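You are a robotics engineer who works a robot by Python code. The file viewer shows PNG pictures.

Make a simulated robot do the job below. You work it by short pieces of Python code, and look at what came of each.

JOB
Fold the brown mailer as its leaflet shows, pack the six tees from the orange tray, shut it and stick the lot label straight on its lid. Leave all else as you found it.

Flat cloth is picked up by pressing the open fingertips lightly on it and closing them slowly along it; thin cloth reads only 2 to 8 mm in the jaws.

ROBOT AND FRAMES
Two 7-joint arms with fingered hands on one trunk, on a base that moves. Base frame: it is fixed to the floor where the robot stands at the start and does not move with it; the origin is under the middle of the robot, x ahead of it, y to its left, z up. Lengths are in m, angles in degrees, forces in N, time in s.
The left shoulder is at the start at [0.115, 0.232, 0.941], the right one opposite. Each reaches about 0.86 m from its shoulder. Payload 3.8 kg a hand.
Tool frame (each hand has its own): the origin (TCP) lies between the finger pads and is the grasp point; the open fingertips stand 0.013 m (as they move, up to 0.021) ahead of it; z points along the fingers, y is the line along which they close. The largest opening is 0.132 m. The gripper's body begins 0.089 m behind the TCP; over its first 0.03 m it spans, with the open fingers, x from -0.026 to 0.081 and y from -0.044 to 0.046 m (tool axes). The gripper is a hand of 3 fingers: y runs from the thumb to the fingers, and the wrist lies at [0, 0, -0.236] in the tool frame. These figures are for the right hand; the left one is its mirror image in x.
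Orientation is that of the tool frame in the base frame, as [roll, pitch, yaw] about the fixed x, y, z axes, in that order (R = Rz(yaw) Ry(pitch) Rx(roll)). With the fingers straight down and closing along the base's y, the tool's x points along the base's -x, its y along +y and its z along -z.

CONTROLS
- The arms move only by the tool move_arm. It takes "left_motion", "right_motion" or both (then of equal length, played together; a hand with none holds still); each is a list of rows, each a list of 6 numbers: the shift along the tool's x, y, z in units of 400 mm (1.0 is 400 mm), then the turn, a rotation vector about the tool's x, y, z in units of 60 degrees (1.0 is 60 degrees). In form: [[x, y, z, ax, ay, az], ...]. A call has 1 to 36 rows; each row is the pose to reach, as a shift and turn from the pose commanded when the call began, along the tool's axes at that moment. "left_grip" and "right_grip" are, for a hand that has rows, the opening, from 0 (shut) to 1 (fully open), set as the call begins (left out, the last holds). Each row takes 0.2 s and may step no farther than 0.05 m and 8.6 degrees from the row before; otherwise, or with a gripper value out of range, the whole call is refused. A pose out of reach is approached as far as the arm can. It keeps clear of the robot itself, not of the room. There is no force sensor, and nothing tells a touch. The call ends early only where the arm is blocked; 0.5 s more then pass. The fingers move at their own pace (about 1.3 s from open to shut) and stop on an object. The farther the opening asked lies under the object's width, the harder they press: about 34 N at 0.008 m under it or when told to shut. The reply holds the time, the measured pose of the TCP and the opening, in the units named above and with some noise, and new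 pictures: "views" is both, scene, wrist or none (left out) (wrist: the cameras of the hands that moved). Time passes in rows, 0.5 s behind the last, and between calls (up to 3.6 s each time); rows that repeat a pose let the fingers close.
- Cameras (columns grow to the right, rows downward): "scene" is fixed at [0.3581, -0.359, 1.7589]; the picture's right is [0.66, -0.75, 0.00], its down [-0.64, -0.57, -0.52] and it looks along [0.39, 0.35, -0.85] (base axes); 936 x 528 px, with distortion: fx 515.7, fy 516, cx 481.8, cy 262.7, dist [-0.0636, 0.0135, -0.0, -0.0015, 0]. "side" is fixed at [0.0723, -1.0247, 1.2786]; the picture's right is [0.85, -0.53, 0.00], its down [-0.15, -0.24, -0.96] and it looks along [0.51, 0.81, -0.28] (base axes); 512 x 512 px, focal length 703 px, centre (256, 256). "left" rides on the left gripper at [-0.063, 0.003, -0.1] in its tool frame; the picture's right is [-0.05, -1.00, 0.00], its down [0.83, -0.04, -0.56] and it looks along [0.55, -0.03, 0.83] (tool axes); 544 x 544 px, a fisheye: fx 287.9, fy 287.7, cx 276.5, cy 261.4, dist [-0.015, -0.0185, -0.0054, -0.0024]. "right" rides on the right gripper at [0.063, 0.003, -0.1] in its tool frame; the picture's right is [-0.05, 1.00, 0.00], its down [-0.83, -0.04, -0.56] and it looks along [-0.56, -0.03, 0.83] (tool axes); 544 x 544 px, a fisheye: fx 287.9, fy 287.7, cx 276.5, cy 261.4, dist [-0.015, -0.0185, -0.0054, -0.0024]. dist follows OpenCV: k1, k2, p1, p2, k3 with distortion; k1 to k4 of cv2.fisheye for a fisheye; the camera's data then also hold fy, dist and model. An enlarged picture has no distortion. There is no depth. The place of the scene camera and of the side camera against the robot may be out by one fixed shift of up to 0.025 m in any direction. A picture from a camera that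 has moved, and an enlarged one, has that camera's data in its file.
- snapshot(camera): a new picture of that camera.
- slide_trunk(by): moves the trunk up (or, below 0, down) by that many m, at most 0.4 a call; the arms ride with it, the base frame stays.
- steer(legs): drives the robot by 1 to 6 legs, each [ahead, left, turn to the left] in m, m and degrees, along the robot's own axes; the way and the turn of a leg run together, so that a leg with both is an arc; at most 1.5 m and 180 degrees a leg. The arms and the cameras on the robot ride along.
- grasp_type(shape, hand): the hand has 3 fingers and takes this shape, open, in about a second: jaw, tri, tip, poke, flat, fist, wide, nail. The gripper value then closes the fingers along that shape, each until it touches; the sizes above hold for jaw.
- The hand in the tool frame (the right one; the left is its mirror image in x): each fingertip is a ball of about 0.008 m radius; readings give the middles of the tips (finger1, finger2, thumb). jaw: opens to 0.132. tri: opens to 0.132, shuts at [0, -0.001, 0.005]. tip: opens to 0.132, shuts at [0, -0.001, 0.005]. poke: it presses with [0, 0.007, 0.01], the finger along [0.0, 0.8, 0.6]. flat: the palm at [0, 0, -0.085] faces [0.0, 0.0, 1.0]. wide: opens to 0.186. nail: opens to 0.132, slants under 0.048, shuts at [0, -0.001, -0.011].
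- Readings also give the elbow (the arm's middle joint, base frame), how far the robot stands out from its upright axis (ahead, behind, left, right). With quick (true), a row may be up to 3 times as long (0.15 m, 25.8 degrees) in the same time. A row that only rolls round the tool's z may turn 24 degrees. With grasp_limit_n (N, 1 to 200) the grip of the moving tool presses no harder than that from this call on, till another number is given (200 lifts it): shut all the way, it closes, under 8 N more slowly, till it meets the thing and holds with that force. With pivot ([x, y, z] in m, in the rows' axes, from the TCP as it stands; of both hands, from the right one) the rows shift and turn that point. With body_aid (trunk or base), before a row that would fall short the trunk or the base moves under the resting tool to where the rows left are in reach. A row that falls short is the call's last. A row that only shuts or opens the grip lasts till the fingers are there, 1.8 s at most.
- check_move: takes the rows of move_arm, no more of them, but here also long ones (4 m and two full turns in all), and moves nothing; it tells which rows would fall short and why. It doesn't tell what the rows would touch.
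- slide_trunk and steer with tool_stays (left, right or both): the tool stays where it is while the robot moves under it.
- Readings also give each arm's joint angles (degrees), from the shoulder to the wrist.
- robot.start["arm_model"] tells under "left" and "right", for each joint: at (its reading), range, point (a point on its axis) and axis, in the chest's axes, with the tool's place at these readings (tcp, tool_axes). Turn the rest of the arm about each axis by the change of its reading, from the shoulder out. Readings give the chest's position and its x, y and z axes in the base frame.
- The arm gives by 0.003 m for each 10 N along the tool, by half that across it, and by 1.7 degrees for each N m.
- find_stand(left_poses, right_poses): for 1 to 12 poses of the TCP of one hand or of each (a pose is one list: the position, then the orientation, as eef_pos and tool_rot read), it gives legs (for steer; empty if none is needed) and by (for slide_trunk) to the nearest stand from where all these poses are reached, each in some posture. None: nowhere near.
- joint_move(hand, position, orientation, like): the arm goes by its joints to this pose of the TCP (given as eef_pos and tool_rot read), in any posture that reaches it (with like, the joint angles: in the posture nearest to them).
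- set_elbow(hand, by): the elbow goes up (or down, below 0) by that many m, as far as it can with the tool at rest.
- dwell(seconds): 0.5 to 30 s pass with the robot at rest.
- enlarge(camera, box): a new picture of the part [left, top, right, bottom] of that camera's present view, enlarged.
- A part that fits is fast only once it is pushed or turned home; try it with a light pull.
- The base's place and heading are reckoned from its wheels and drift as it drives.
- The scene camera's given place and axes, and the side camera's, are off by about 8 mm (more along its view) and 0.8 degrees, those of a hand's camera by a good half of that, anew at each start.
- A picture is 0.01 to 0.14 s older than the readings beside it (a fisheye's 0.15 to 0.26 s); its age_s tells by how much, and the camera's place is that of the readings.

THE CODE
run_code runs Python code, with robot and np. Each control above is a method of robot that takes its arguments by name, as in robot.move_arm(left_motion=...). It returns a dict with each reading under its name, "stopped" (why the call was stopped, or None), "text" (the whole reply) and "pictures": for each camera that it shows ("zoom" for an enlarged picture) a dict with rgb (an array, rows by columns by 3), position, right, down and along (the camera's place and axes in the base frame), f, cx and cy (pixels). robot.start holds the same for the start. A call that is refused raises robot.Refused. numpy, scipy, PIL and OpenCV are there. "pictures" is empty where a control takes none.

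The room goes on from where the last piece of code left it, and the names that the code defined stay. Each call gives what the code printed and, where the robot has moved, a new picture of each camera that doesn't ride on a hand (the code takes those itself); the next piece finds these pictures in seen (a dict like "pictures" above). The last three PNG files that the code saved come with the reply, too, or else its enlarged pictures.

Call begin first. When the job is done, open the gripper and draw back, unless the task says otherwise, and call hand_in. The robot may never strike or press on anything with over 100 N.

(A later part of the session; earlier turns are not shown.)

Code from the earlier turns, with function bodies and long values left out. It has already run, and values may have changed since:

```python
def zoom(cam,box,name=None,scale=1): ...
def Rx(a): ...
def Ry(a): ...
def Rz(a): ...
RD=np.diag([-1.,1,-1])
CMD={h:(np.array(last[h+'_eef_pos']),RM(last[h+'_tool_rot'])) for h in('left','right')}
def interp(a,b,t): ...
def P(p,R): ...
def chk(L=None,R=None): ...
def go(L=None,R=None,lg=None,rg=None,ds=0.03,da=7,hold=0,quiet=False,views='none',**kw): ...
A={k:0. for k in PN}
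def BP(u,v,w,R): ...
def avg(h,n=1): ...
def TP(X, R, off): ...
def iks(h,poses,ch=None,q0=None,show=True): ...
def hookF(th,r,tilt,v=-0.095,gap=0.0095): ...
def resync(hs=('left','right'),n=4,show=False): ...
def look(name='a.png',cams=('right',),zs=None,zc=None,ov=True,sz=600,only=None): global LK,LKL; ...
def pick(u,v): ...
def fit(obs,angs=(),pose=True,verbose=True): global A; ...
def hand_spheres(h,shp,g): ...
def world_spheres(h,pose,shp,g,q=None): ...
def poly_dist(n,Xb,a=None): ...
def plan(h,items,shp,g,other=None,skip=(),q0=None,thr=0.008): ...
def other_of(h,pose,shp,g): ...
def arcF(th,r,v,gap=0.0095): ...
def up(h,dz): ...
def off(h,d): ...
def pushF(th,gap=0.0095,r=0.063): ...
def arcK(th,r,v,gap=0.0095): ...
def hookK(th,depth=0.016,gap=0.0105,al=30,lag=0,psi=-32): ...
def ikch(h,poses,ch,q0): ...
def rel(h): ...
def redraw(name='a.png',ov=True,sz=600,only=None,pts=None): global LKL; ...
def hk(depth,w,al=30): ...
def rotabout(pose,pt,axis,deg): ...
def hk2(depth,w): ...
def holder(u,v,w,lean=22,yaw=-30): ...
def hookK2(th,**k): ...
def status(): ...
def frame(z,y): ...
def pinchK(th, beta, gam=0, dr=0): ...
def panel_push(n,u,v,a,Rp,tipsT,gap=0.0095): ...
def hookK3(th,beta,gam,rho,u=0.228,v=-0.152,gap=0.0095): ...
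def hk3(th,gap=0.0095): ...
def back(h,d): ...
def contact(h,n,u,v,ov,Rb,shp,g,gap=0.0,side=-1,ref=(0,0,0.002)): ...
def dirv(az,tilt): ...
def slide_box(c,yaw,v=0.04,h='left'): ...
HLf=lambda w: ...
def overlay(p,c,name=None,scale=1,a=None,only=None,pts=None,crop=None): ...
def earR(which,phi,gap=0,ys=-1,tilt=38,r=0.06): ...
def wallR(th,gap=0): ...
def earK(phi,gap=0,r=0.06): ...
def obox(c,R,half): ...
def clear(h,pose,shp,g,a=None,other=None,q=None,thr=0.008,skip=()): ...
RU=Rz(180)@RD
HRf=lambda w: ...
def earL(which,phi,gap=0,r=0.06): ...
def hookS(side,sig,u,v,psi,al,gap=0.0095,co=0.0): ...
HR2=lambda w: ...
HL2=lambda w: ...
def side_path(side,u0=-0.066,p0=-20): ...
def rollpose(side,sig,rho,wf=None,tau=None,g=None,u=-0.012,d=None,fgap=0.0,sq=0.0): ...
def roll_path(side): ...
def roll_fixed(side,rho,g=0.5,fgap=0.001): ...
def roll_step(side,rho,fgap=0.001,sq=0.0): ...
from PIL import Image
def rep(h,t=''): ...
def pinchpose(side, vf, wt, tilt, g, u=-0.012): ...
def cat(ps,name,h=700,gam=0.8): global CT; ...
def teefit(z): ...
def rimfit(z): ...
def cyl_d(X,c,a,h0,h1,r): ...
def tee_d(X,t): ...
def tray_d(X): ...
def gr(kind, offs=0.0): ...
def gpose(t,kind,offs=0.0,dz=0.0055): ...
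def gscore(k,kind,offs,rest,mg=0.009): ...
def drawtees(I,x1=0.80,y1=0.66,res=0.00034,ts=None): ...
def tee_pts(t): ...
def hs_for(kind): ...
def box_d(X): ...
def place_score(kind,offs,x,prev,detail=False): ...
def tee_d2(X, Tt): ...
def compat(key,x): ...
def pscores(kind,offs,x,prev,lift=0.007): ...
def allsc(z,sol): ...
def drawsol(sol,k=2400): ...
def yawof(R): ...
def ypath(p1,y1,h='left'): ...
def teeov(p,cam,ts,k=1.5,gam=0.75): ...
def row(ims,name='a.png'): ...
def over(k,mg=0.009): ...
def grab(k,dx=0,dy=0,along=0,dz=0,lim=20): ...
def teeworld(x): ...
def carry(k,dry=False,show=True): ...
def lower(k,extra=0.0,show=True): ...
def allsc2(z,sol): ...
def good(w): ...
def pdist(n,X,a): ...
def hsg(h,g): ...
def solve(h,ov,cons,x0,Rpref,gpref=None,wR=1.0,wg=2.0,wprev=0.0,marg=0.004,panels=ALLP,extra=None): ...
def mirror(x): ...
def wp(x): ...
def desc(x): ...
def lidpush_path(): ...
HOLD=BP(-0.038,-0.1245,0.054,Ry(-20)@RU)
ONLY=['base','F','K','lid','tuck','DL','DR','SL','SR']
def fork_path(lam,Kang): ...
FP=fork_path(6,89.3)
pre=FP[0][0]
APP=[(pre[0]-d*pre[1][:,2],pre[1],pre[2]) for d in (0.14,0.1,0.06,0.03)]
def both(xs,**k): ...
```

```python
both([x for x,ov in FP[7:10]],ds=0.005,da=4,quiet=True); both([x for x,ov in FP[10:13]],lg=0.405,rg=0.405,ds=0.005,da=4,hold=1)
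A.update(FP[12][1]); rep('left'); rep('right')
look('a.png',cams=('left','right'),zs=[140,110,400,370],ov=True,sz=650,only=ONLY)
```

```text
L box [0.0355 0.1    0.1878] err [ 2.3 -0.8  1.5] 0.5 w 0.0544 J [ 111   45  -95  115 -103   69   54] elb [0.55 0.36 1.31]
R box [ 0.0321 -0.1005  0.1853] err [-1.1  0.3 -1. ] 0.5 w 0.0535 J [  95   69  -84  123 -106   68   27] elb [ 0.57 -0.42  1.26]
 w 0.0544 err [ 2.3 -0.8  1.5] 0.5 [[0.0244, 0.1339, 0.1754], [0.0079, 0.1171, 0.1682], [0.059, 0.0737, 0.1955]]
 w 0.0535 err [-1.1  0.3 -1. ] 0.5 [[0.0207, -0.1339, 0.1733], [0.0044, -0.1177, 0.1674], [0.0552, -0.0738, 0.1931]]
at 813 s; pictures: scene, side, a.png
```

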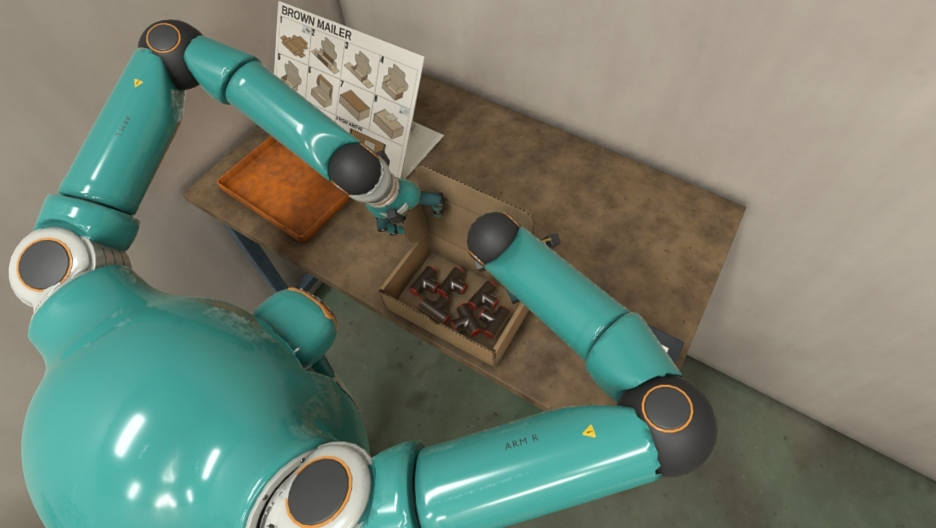

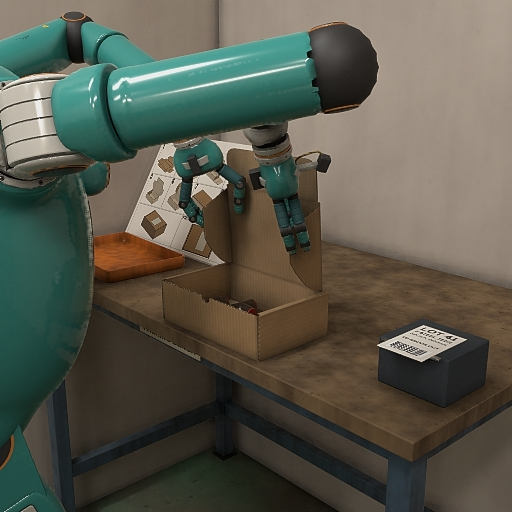

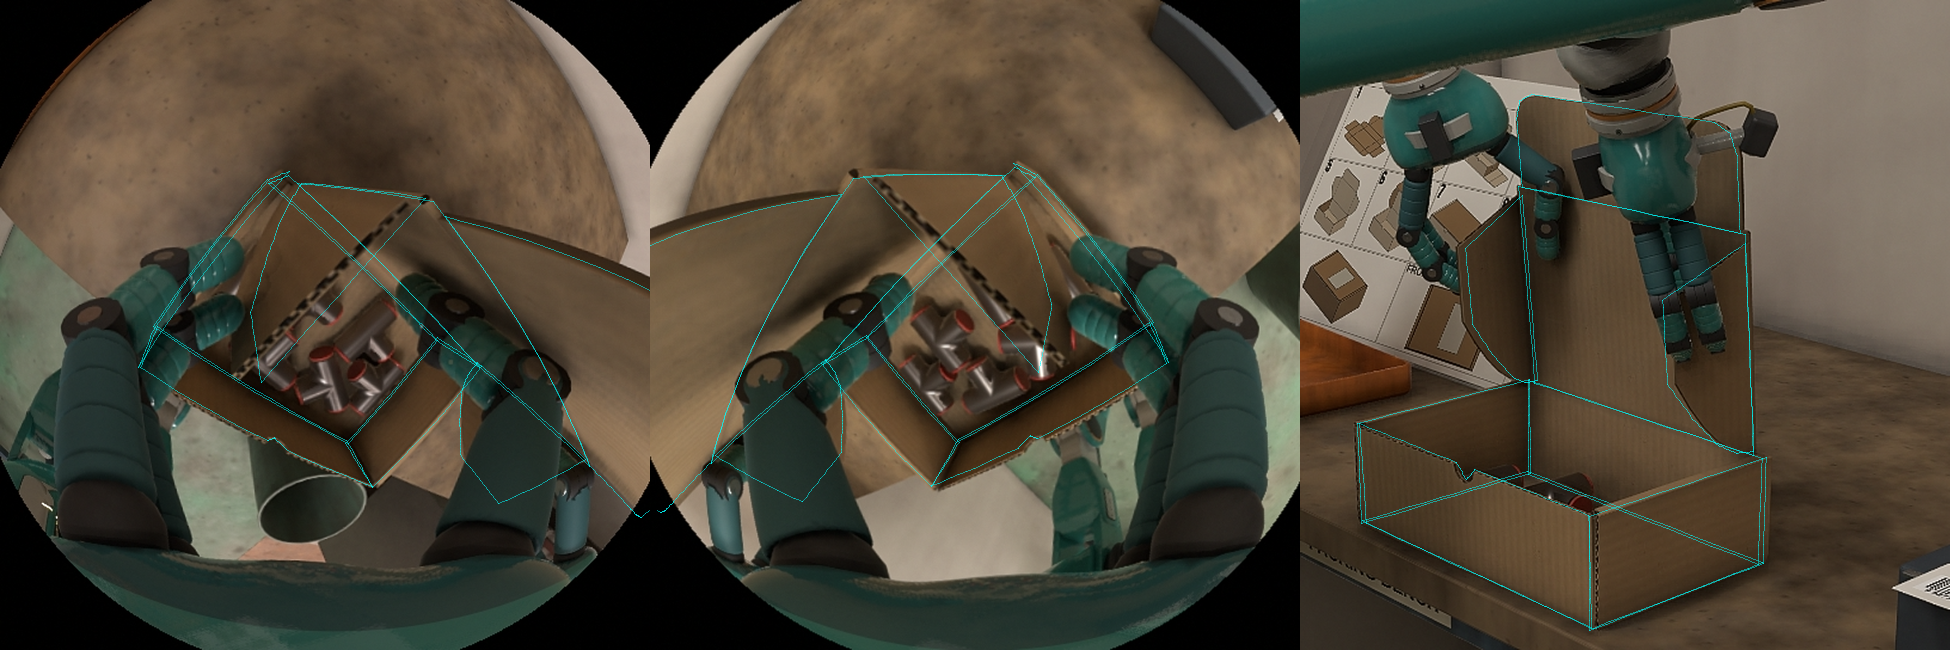

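```python
both([x for x,ov in FP[11:6:-1]],ds=0.007,da=5,quiet=True); both([FP[6][0],FP[5][0]],lg=0.44,rg=0.44,ds=0.007,da=5,quiet=True,hold=1)
A.update(DL=58,DR=58)
look('a.png',cams=('left','right'),zs=[140,110,400,370],ov=True,sz=650,only=ONLY)
```

```text
at 818 s; pictures: scene, side, a.png
```

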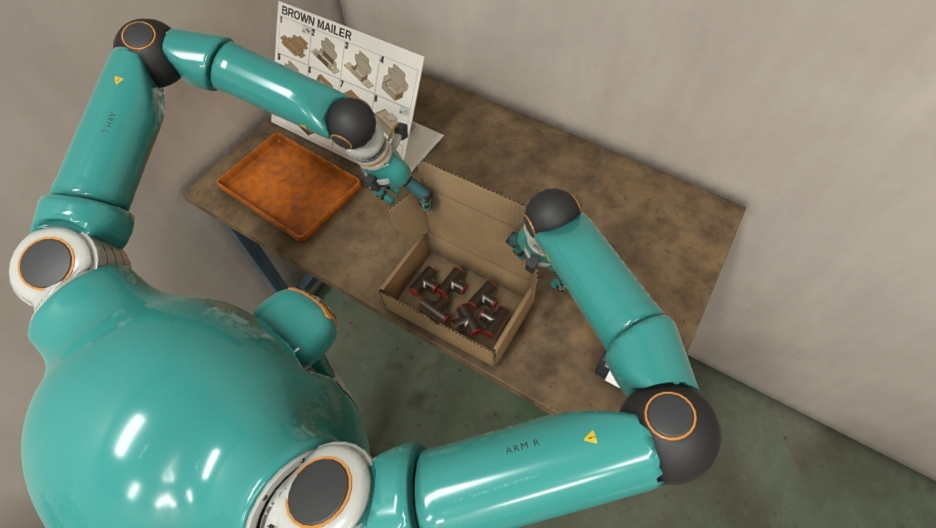

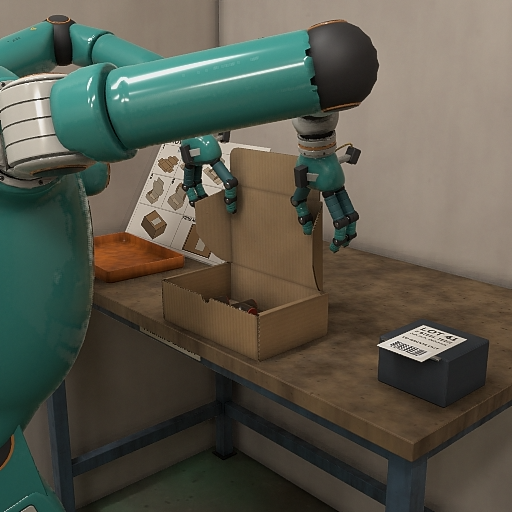

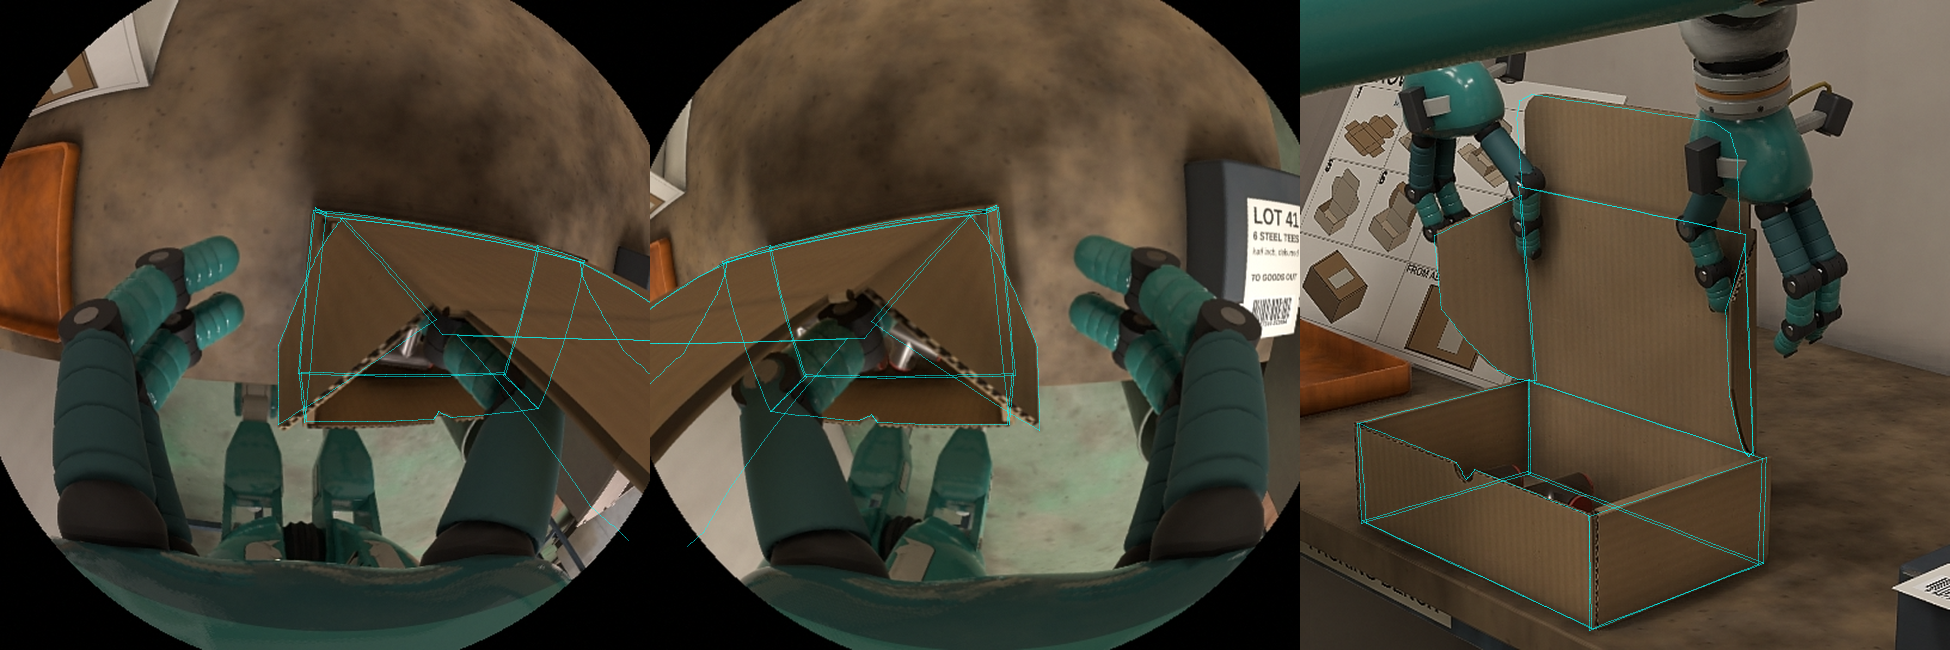

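```python
x=FP[5][0]; x1=(x[0]+[-0.008,0,0],x[1],x[2]); x2=(x1[0]-0.07*x[1][:,2],x[1],x[2])
both([x1,x2],ds=0.015,quiet=True); both((np.array([-0.05,0.2,0.27]),Ry(-10)@RD,0.44),quiet=True); resync(('left','right'),2)
A.update(DL=60,DR=60,lid=5)
look('a.png',cams=('left','right'),zs=[140,110,400,370],ov=True,sz=650,only=ONLY)
def tuck_paths(lam,roll=0,psi=35,pit=14):
    PL=[];BK=[]; xl=(np.array([0.085,0.05,0.305]),Ry(8)@RD,0.02)
    z=np.array([np.cos(np.radians(pit))*np.cos(np.radians(psi)),np.cos(np.radians(pit))*np.sin(np.radians(psi)),np.sin(np.radians(pit))]); Rb=frame(z,np.cross(z,[0,0,1.])*(1 if roll==0 else -1)); xr=(np.array([0.05,-0.0,0.22]),Rb,0.02)
    for t_,gap in ((0,0.008),(0,0),(10,0),(20,0),(32,0),(45,0),(58,0),(70,0),(82,0),(94,0),(104,0),(112,0),(120,0)):
        ov={'lid':lam,'tuck':t_}
        xl,i1=solve('left',ov,[dict(tip='tips',part='ends',panel='tuck',side=-1,uv=(0.378,0.045),wuv=(0.8,0.5),gap=gap)],xl,Ry(np.interp(t_,[0,45,120],[2,-8,-20]))@RD,gpref=0.02,wR=3,wg=50,panels=('lid','tuck'),marg=0.002)
        xr,i2=solve('right',ov,[dict(tip='tips',part='ends',panel='lid',side=1,uv=(np.interp(t_,[30,110],[0.303,0.280]),0.0),wuv=(0.4,0.4),gap=gap*0.6)],xr,Rb,gpref=0.02,wR=6,wg=50,panels=('lid','tuck','DL','DR','F','SR'),marg=0.005)
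        PL.append((xl,ov)); BK.append((xr,ov)); print(t_,'L',desc(xl),i1[0][0][1:],i1[1],'| R',desc(xr)[:50],i2[0][0][1:],i2[1])
    return PL,BK
PL,BK=tuck_paths(7)
for (xl,ov),(xr,_) in list(zip(PL,BK))[::3]:
    qR=plan('right',[(wp(xr),ov)],'jaw',0.02,q0=np.array([60,60,-60,120,-120,80,-20.]) ,thr=0.012); plan('left',[(wp(xl),ov)],'jaw',0.02,other=world_spheres('right',wp(xr),'jaw',0.02,qR))
```

```text
resync left [2.5 0.5 1.5] 0.34
resync right [-1.6  2.2 -2.1] 0.39
0 L p[0.088 0.043 0.3  ] z[-0.03  0.   -1.  ] y[-0.  1.  0.] g0.02 ([0.378, 0.045], 'tip8.9', 'd8.0') [] | R p[ 0.041 -0.     0.216] z[0.79 0.56 0.24] y[ 0.57  ([0.303, -0.0], 'tip9.9', 'd4.8') []
0 L p[0.08  0.043 0.299] z[-0.03 -0.   -1.  ] y[-0.  1. -0.] g0.02 ([0.378, 0.045], 'tip0.9', 'd0.0') [] | R p[ 0.045 -0.     0.216] z[0.8  0.55 0.24] y[ 0.57  ([0.302, -0.0], 'tip5.2', 'd0.2') []
10 L p[0.068 0.043 0.301] z[ 0.  0. -1.] y[0. 1. 0.] g0.02 ([0.378, 0.045], 'tip0.0', 'd0.0') [] | R p[ 0.045 -0.     0.216] z[0.8  0.55 0.24] y[ 0.57  ([0.302, 0.0], 'tip5.2', 'd0.2') []
20 L p[0.057 0.043 0.301] z[ 0.04  0.   -1.  ] y[0. 1. 0.] g0.02 ([0.378, 0.045], 'tip-0.0', 'd-0.0') [] | R p[ 0.045 -0.     0.216] z[0.8  0.55 0.24] y[ 0.57  ([0.302, -0.0], 'tip5.2', 'd0.2') []
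32 L p[0.044 0.043 0.297] z[ 0.09  0.   -1.  ] y[0. 1. 0.] g0.02 ([0.378, 0.045], 'tip0.0', 'd0.0') [] | R p[ 0.045 -0.     0.216] z[0.8  0.55 0.24] y[ 0.57  ([0.302, -0.0], 'tip5.1', 'd0.2') []
45 L p[0.03  0.043 0.29 ] z[ 0.14  0.   -0.99] y[0. 1. 0.] g0.02 ([0.378, 0.045], 'tip0.0', 'd0.0') [] | R p[ 0.046 -0.     0.213] z[0.8  0.55 0.24] y[ 0.57  ([0.299, 0.0], 'tip5.1', 'd0.2') []
58 L p[0.019 0.043 0.28 ] z[ 0.18  0.   -0.98] y[0. 1. 0.] g0.02 ([0.378, 0.045], 'tip0.0', 'd0.0') [] | R p[ 0.046 -0.     0.209] z[0.8  0.55 0.24] y[ 0.57  ([0.295, -0.0], 'tip5.1', 'd0.2') []
70 L p[0.011 0.043 0.268] z[ 0.21  0.   -0.98] y[0. 1. 0.] g0.02 ([0.378, 0.045], 'tip-0.0', 'd-0.0') [] | R p[ 0.047 -0.     0.206] z[0.8  0.55 0.24] y[ 0.57  ([0.292, -0.0], 'tip5.1', 'd0.2') []
82 L p[0.006 0.043 0.254] z[ 0.24  0.   -0.97] y[0. 1. 0.] g0.02 ([0.378, 0.045], 'tip-0.0', 'd-0.0') [] | R p[ 0.047 -0.     0.202] z[0.8  0.55 0.24] y[ 0.57  ([0.288, 0.0], 'tip5.1', 'd0.2') []
94 L p[0.005 0.043 0.24 ] z[ 0.27  0.   -0.96] y[-0.  1.  0.] g0.02 ([0.378, 0.045], 'tip-0.0', 'd-0.0') [] | R p[ 0.047 -0.     0.199] z[0.8  0.55 0.24] y[ 0.57  ([0.285, -0.0], 'tip5.1', 'd0.2') []
104 L p[0.005 0.043 0.229] z[ 0.3  -0.   -0.95] y[ 0.  1. -0.] g0.02 ([0.378, 0.045], 'tip0.0', 'd0.0') [] | R p[ 0.048 -0.     0.196] z[0.8  0.55 0.24] y[ 0.57  ([0.282, -0.0], 'tip5.1', 'd0.2') []
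112 L p[0.007 0.043 0.222] z[ 0.32  0.   -0.95] y[-0.  1.  0.] g0.02 ([0.378, 0.045], 'tip-0.0', 'd-0.0') [] | R p[ 0.048 -0.     0.192] z[0.8  0.55 0.24] y[ 0.57  ([0.278, 0.0], 'tip5.1', 'd0.2') []
120 L p[0.009 0.043 0.216] z[ 0.34  0.   -0.94] y[-0.  1.  0.] g0.02 ([0.378, 0.045], 'tip-0.0', 'd-0.0') [] | R p[ 0.049 -0.     0.185] z[0.79 0.55 0.26] y[ 0.57  ([0.27, -0.0], 'tip5.2', 'd0.2') []
{'lid': 7, 'tuck': 0} [   8   24  -22  120 -122    8 -123]  m22 ['lid/f-2 3', 'tuck/f+2 8']
{'lid': 7, 'tuck': 0} [120  26 -94  58 -58  89 -33]  m24 []
{'lid': 7, 'tuck': 20} [   9   23  -22  119 -122    8 -123]  m23 ['lid/f-2 -1', 'tuck/f+2 4']
{'lid': 7, 'tuck': 20} [121  32 -92  74 -63  84 -22]  m29 ['tuck/f+tip -1']
{'lid': 7, 'tuck': 58} [   9   25  -23  118 -121    5 -123]  m24 ['lid/f-2 -1', 'tuck/f+tip 9']
{'lid': 7, 'tuck': 58} [121  36 -89  93 -73  79  -6]  m35 ['tuck/f+tip -1', 'OTHER thtip/th2 56']
{'lid': 7, 'tuck': 94} [  10   27  -26  117 -119    2 -124]  m26 ['lid/f-2 -1']
{'lid': 7, 'tuck': 94} [118  36 -90 103 -84  76   5]  m38 ['tuck/f+tip -1', 'OTHER thtip/th1 31']
{'lid': 7, 'tuck': 120} [  13   33  -33  114 -116   -8 -125]  m29 ['lid/f-2 -1', 'tuck/th1 4']
{'lid': 7, 'tuck': 120} [116  35 -92 106 -92  74  10]  m36 ['tuck/f-tip -1', 'OTHER thtip/th1 23']
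at 822 s; pictures: scene, side, a.png
```

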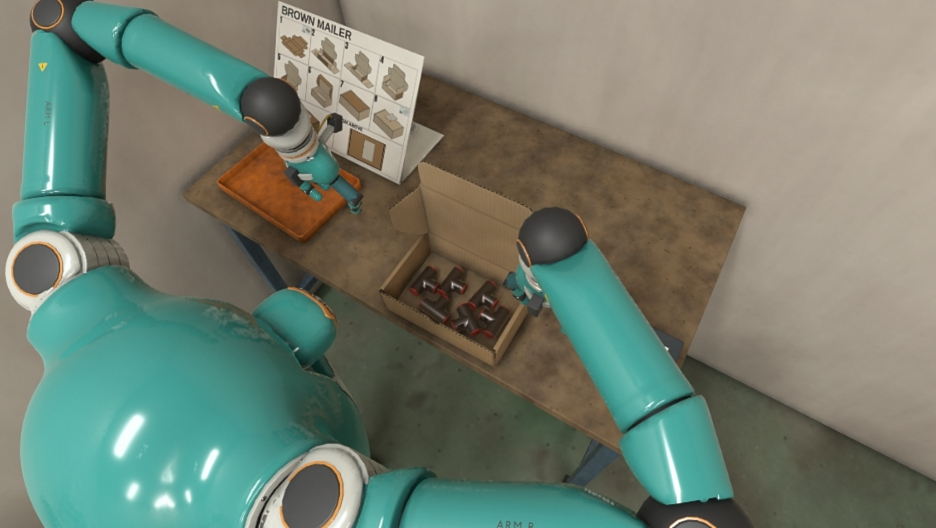

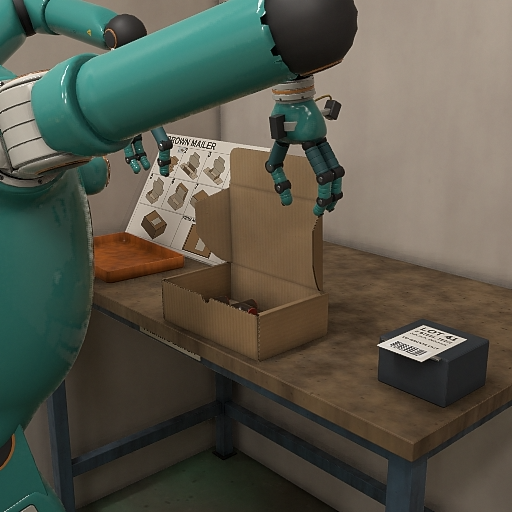

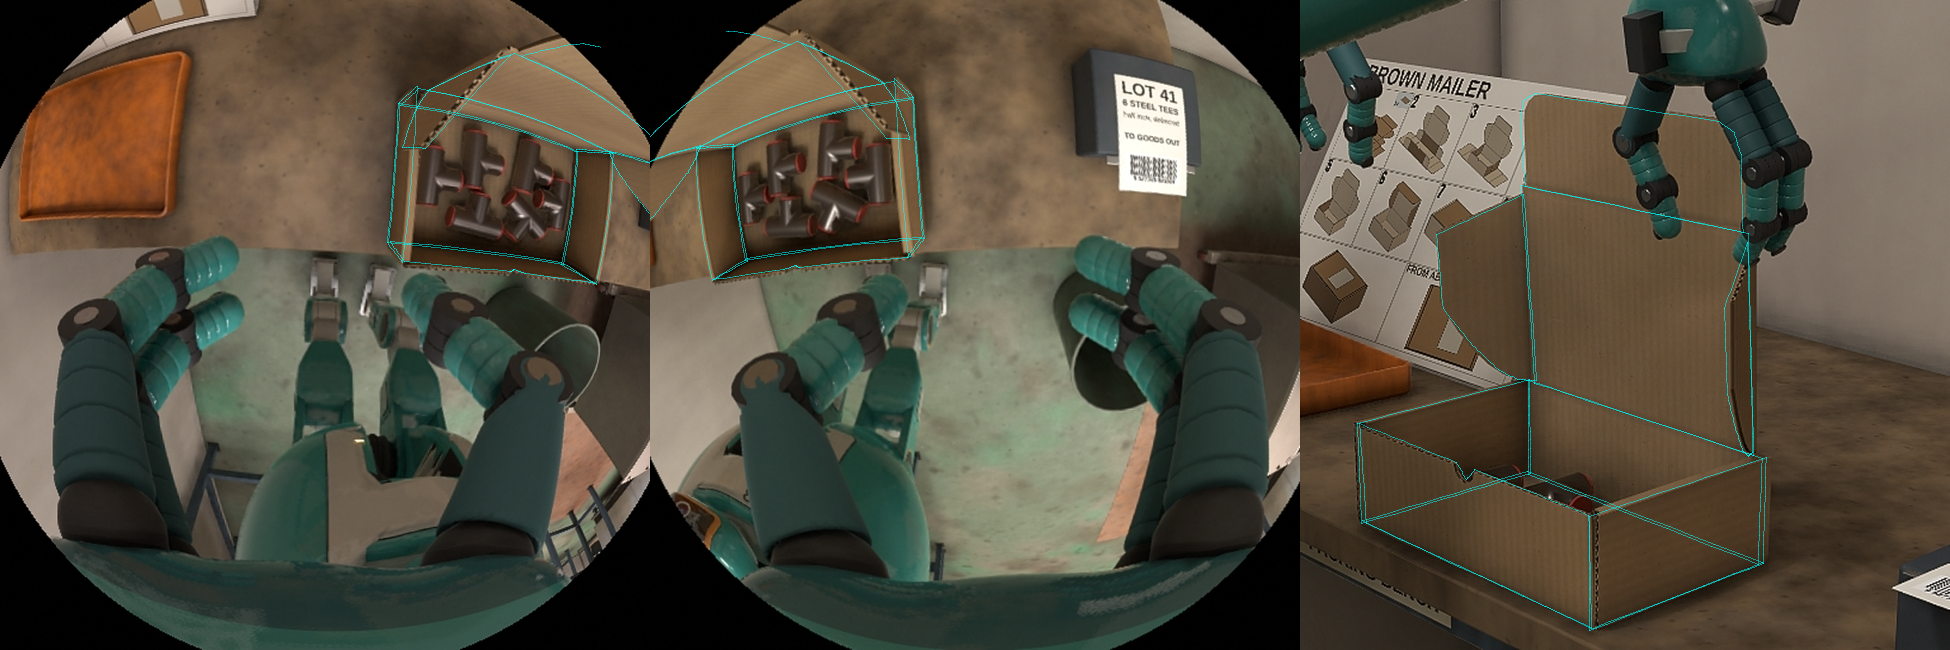

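```python
xb=BK[0][0]; preB=wp((xb[0]-0.09*xb[1][:,2],xb[1],0)); 
path=[interp(CMD['right'],preB,t) for t in np.linspace(0,1,9)[1:]]
plan('right',[(p_,{}) for p_ in path],'jaw',0.02,thr=0.02); r=chk(R=path+[wp(xb)])
```

```text
{} [ 91  92 -68 134 -88  73 -32]  m8 []
{} [  61   91  -40  142 -102   69  -28]  m0 []
{} [  30   59   -3  143 -118   90  -44] FAIL e0.015 a3 m0 []
{} [  17   54    0  143 -127   74  -55] FAIL e0.033 a4 m0 []
{} [   4   41    0  143 -137   58  -72] FAIL e0.035 a3 m0 []
{} [  -5   19    1  143 -135   50  -99] FAIL e0.013 a1 m0 []
{} [  -9   21   -6  138 -125   29 -116]  m5 []
{} [   0   46  -30  128 -114  -12 -123]  m15 []
right hand would fall short: row 3, 4, 5, 6, 7, 8, 9 (row 3: joint 4 at its end (1 is at the shoulder); short by 0.011 m and 6.0 degrees; another posture of the arm reaches the last pose; with body_aid the robot looks for a place from which the rows are in reach)
right fingertips at the last pose, as now bent (base frame): [[0.763, -0.034, 1.034], [0.768, -0.03, 1.011], [0.713, 0.02, 1.022]]
at 822 s; pictures: scene, side
```

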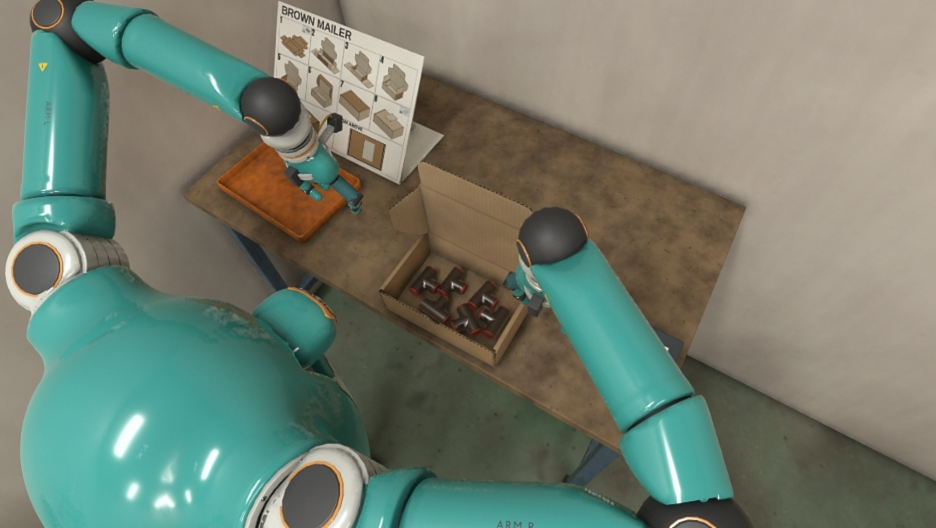

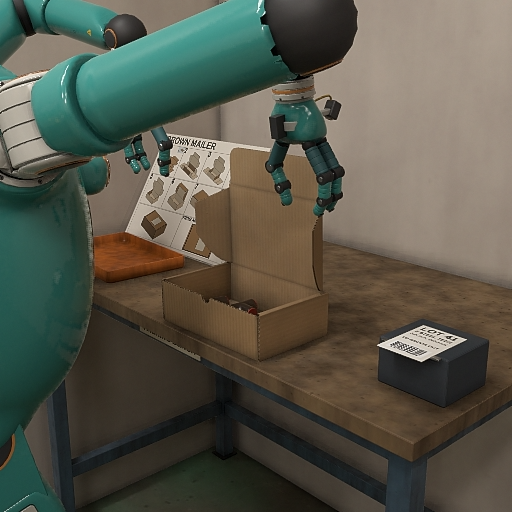

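```python
def camframe(z,c,h='right'):
    z=np.array(z,float); z/=np.linalg.norm(z); x=np.array(c,float); x-=z*(x@z); x/=np.linalg.norm(x); x*=1 if h=='right' else -1
    return np.array([x,np.cross(z,x),z]).T
WB=[BP(-0.04,-0.19,0.27,camframe([0.1,0.7,-0.7],[0.9,0.2,0.35])),BP(-0.04,-0.14,0.24,camframe([0.35,0.93,-0.05],[0.4,-0.15,0.9])),preB]
pts=[CMD['right']]+WB; path=[interp(a,b,t) for a,b in zip(pts[:-1],pts[1:]) for t in (0.33,0.66,1)]
plan('right',[(p_,{}) for p_ in path],'jaw',0.02,thr=0.02); r=chk(R=path+[wp(xb),wp(BK[-1][0])])
```

```text
{} [ 89  94 -68 122 -69  72 -53]  m21 []
{} [ 76  97 -61 116 -55  65 -74]  m27 []
{} [ 62  96 -53 108 -39  65 -96]  m35 []
{} [  27   91  -19  112  -38   55 -109]  m30 []
{} [  12   61    6  114  -57   64 -110]  m29 []
{} [  10   38   14  112  -62   71 -124]  m31 []
{} [   3   26   14  122  -76   61 -129]  m20 []
{} [  -5   20    5  128  -85   44 -142]  m15 []
{} [ -11    9   -5  127  -86   31 -166]  m5 []
every row is in reach
right fingertips at the last pose, as now bent (base frame): [[0.771, -0.033, 1.003], [0.776, -0.029, 0.98], [0.72, 0.021, 0.99]]
at 822 s; pictures: scene, side
```

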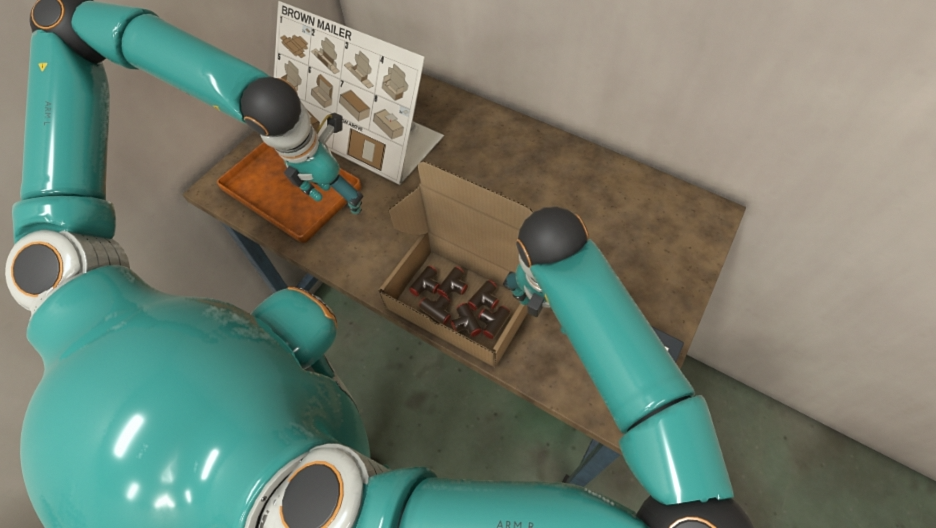

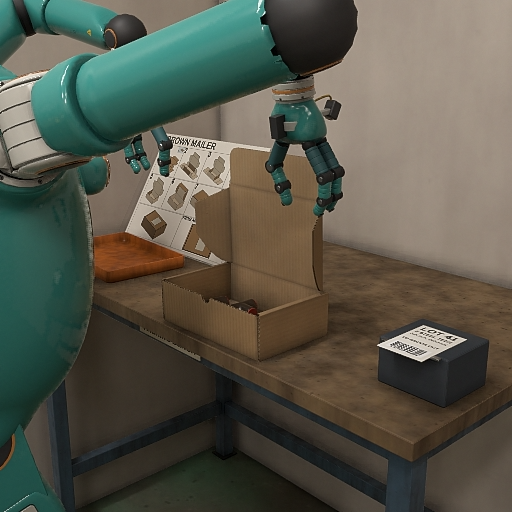

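```python
go(R=WB[0],rg=0.02,lg=0.02); go(R=WB[1]); go(R=WB[2])
xl=PL[0][0]
go(L=[BP(0.0,0.12,0.345,RD),BP(xl[0][0]+0.003,0.045,0.345,xl[1])],quiet=True); resync(('left','right'),2)
go(L=BP(xl[0][0]+0.003,0.045,0.30,xl[1]),R=wp((xb[0]-0.005*xb[1][:,2],xb[1],0)),ds=0.012,hold=1)
look('a.png',cams=('left','right'),zs=[140,110,400,370],ov=True,sz=650,only=ONLY)
```

```text
L box [-0.0479  0.2004  0.2717] err [-0.4  0.4  0.2] 0.0 w 0.0049 J [119  66 -90 127 -76  77  -3] elb [0.46 0.44 1.36]
R box [-0.0394 -0.1928  0.2726] err [ 0.6 -2.8  2.6] 0.3 w 0.0058 J [  82   98  -76  108  -34   62 -101] elb [ 0.43 -0.51  1.28]
L box [-0.0476  0.2002  0.2717] err [-0.2  0.1  0.2] 0.0 w 0.0037 J [119  66 -89 127 -76  77  -3] elb [0.47 0.44 1.35]
R box [-0.0388 -0.142   0.2427] err [ 1.2 -2.   2.7] 0.3 w 0.0024 J [  16   84  -27  112   -2   44 -172] elb [ 0.39 -0.54  1.14]
L box [-0.0478  0.2005  0.2717] err [-0.3  0.5  0.2] 0.0 w 0.0037 J [118  66 -90 126 -76  77  -3] elb [0.47 0.44 1.36]
R box [-0.0285 -0.0515  0.1984] err [ 2.3 -1.3  3.7] 0.4 w 0.0026 J [  -8   26  -15  127  -71   13 -174] elb [ 0.26 -0.37  0.89]
resync left [-1.3  0.2 -3.7] 0.36
resync right [ 2.6 -0.3  1.9] 0.38
L box [0.0909 0.0442 0.3029] err [-0.4 -0.8  2.9] 0.1 w 0.0037 J [118  27 -88  58 -63  92 -31] elb [0.57 0.25 1.32]
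R box [ 0.0353 -0.0062  0.215 ] err [-1.5 -3.2 -0.3] 0.4 w 0.0026 J [   6   19  -17  122 -110   14 -138] elb [ 0.33 -0.33  0.87]
at 833 s; pictures: scene, side, a.png
```

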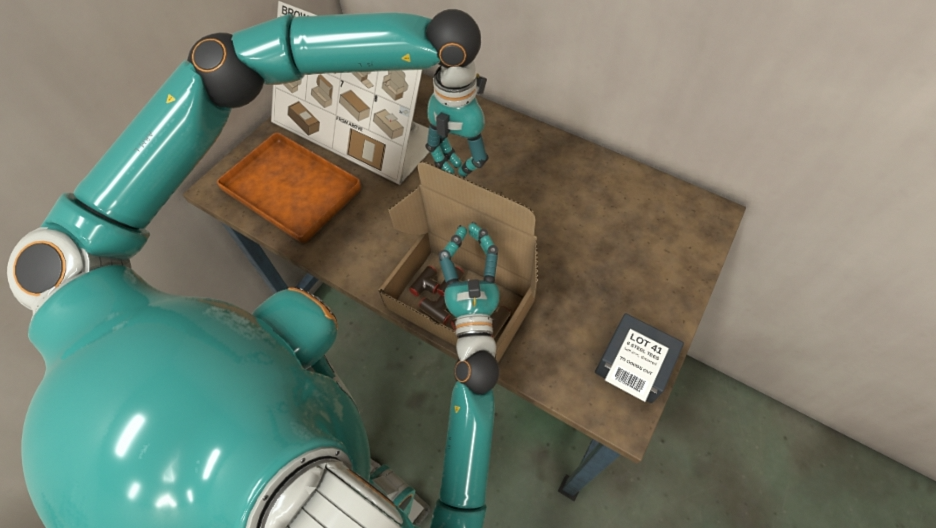

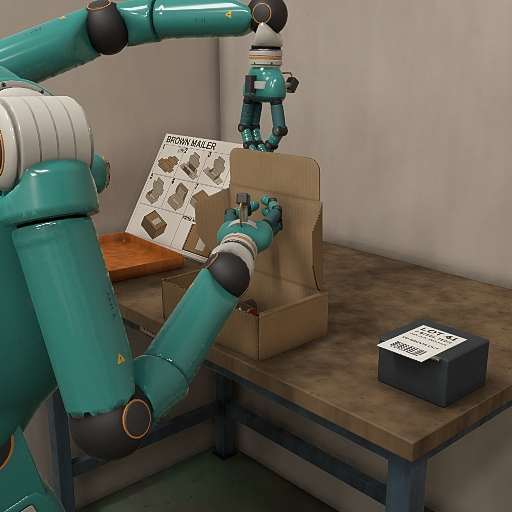

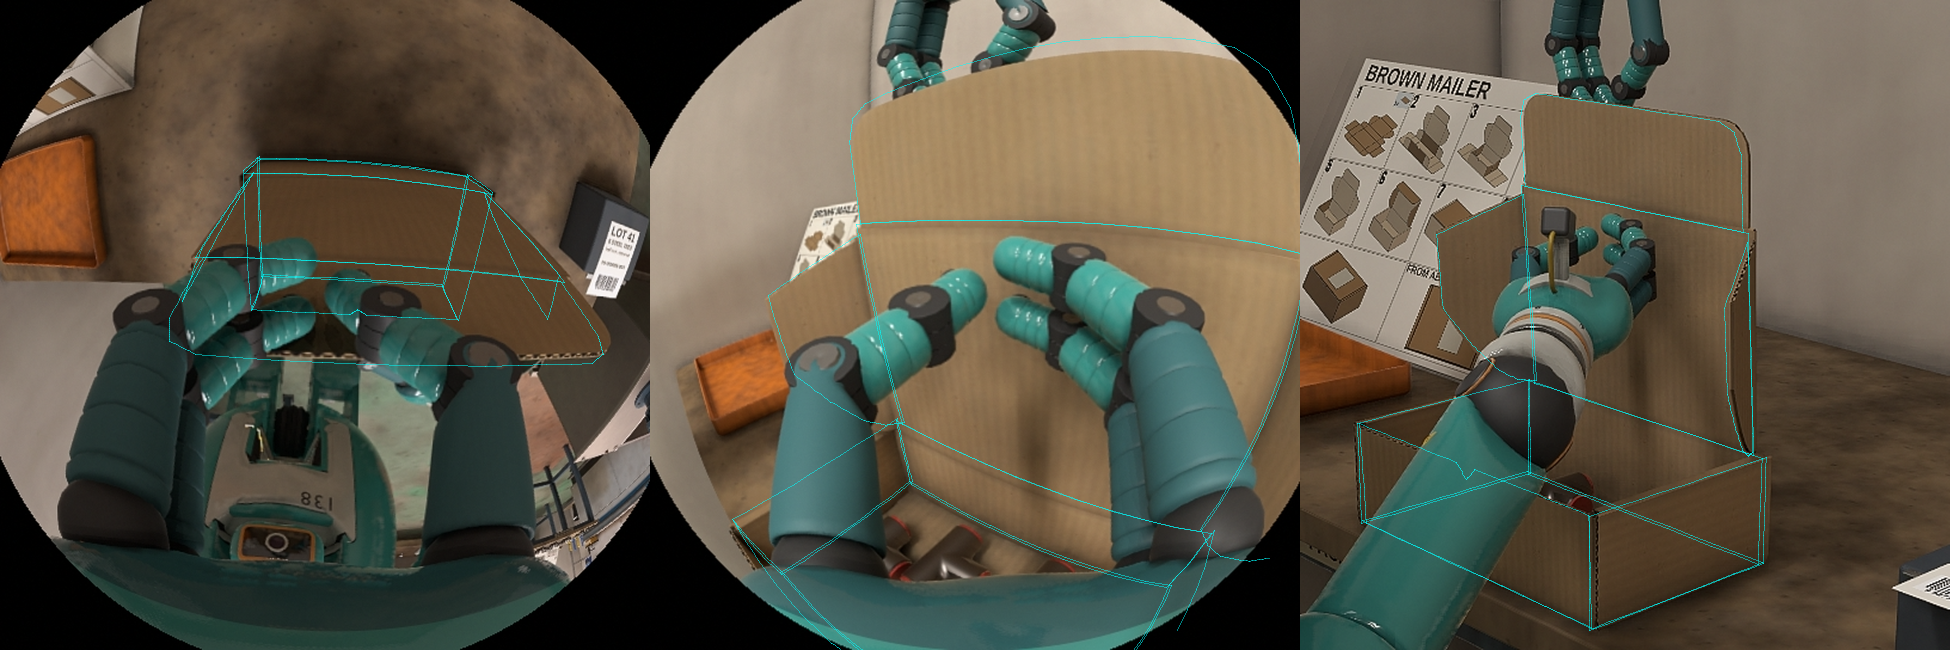

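```python
def tk(i): 
    xl=PL[i][0]; xr=BK[i][0]; return wp((xl[0]+[0.003,0,-0.003],xl[1],0)),wp((xr[0]+[0.005,0,0],xr[1],0))
def tkgo(idx,**k): go(L=[tk(i)[0] for i in idx],R=[tk(i)[1] for i in idx],ds=0.005,da=3,**k)
tkgo([1],quiet=True); tkgo([2,3]); tkgo([4,5],hold=1)
A.update(lid=6,tuck=43)
look('a.png',cams=('left','right'),zs=[140,110,400,370],ov=True,sz=650,only=ONLY)
```

```text
L box [0.0599 0.0435 0.3011] err [-0.3  0.2  3.5] 0.2 w 0.0034 J [120  32 -88  74 -65  87 -21] elb [0.56 0.28 1.34]
R box [ 0.0474 -0.0027  0.2163] err [-3.1 -2.6  0. ] 0.4 w 0.0031 J [   8   18  -17  120 -111   14 -137] elb [ 0.33 -0.32  0.87]
L box [0.0322 0.0427 0.2924] err [-1.3 -0.6  5.2] 0.5 w 0.003 J [122  36 -89  88 -70  81 -11] elb [0.55 0.29 1.35]
R box [ 0.0473 -0.0024  0.212 ] err [-3.6 -2.3 -0.7] 0.2 w 0.0031 J [   8   19  -18  119 -109   13 -138] elb [ 0.34 -0.32  0.87]
at 838 s; pictures: scene, side, a.png
```

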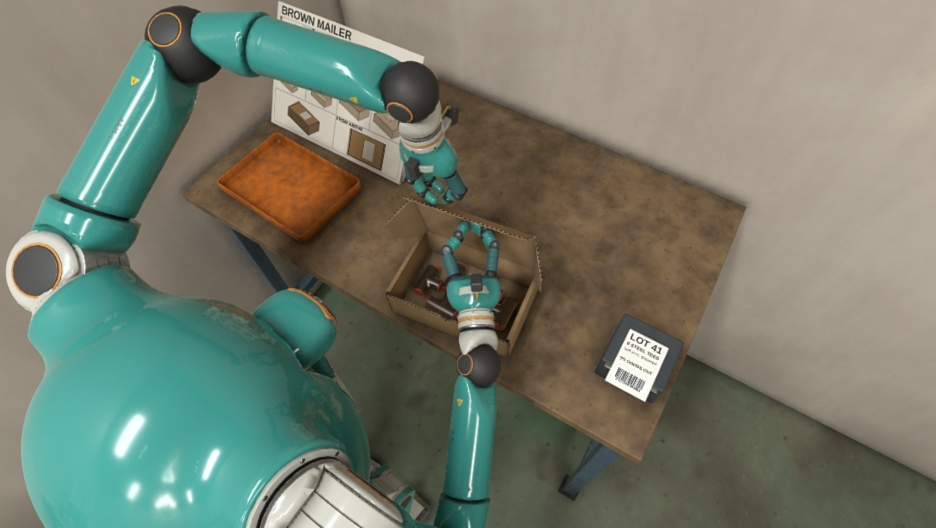

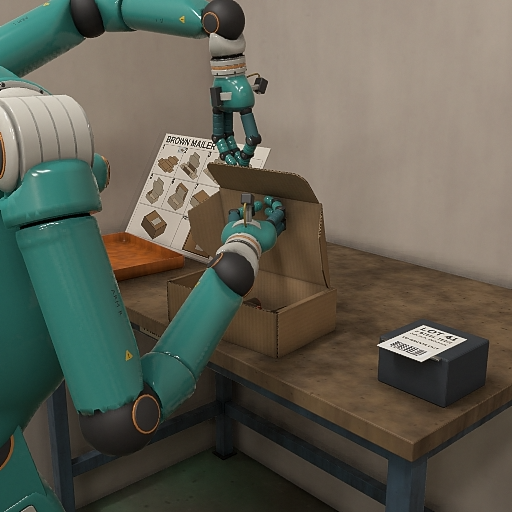

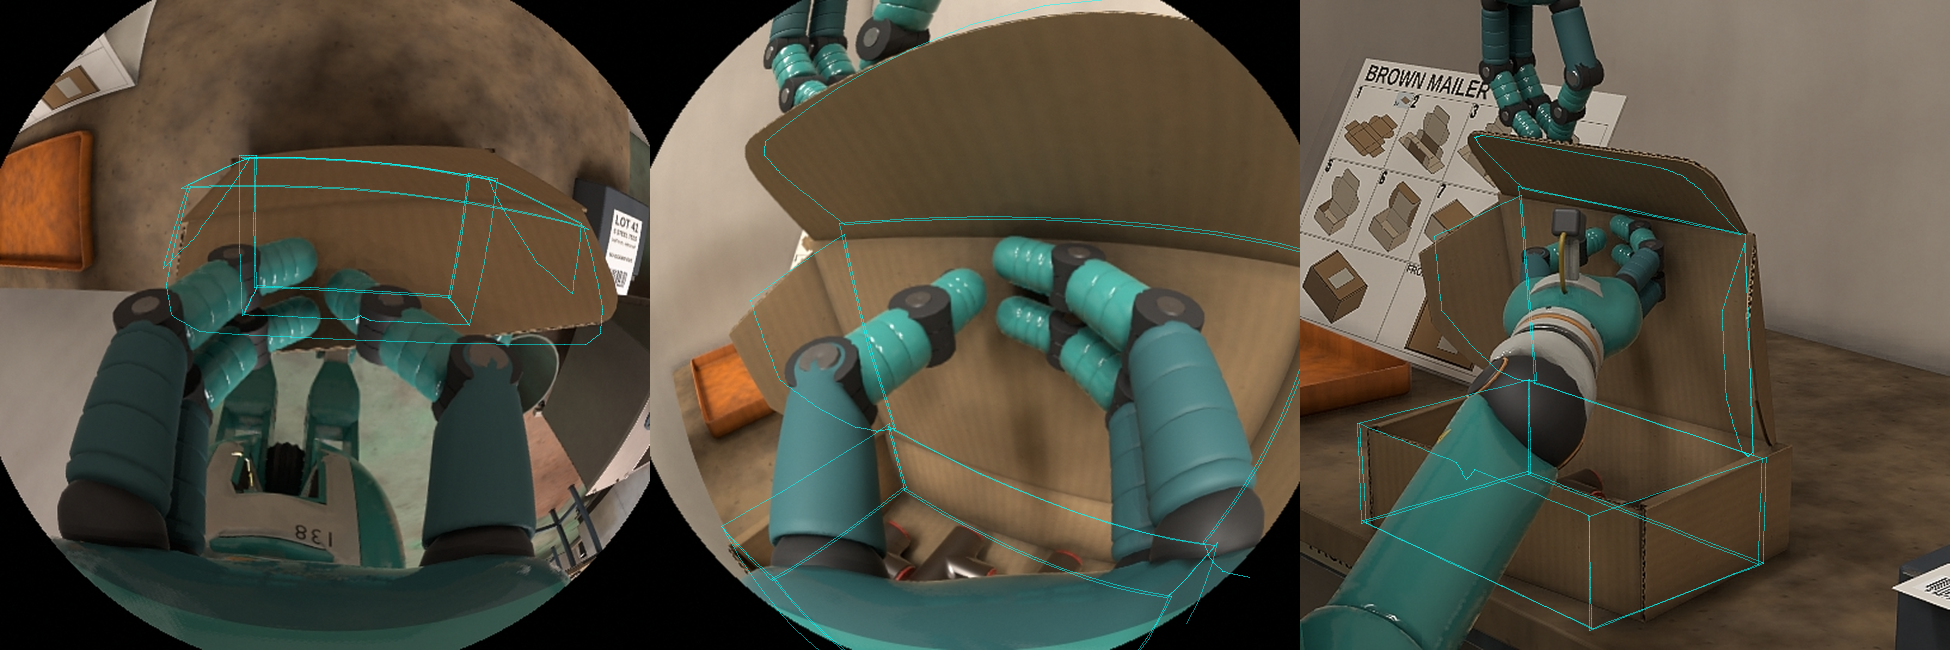

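```python
LK={'side':zoom('side',[150,150,360,360]),'scene':zoom('scene',[370,170,570,370])}; redraw('a.png',False,900); print(Image.open('a.png').size,[(l[0],l[2],l[3]) for l in LKL])
```

```text
(1989, 900) [('side', 0, 1.7578125), ('scene', 644, 1.7110266159695817)]
at 838 s; pictures: a.png
```

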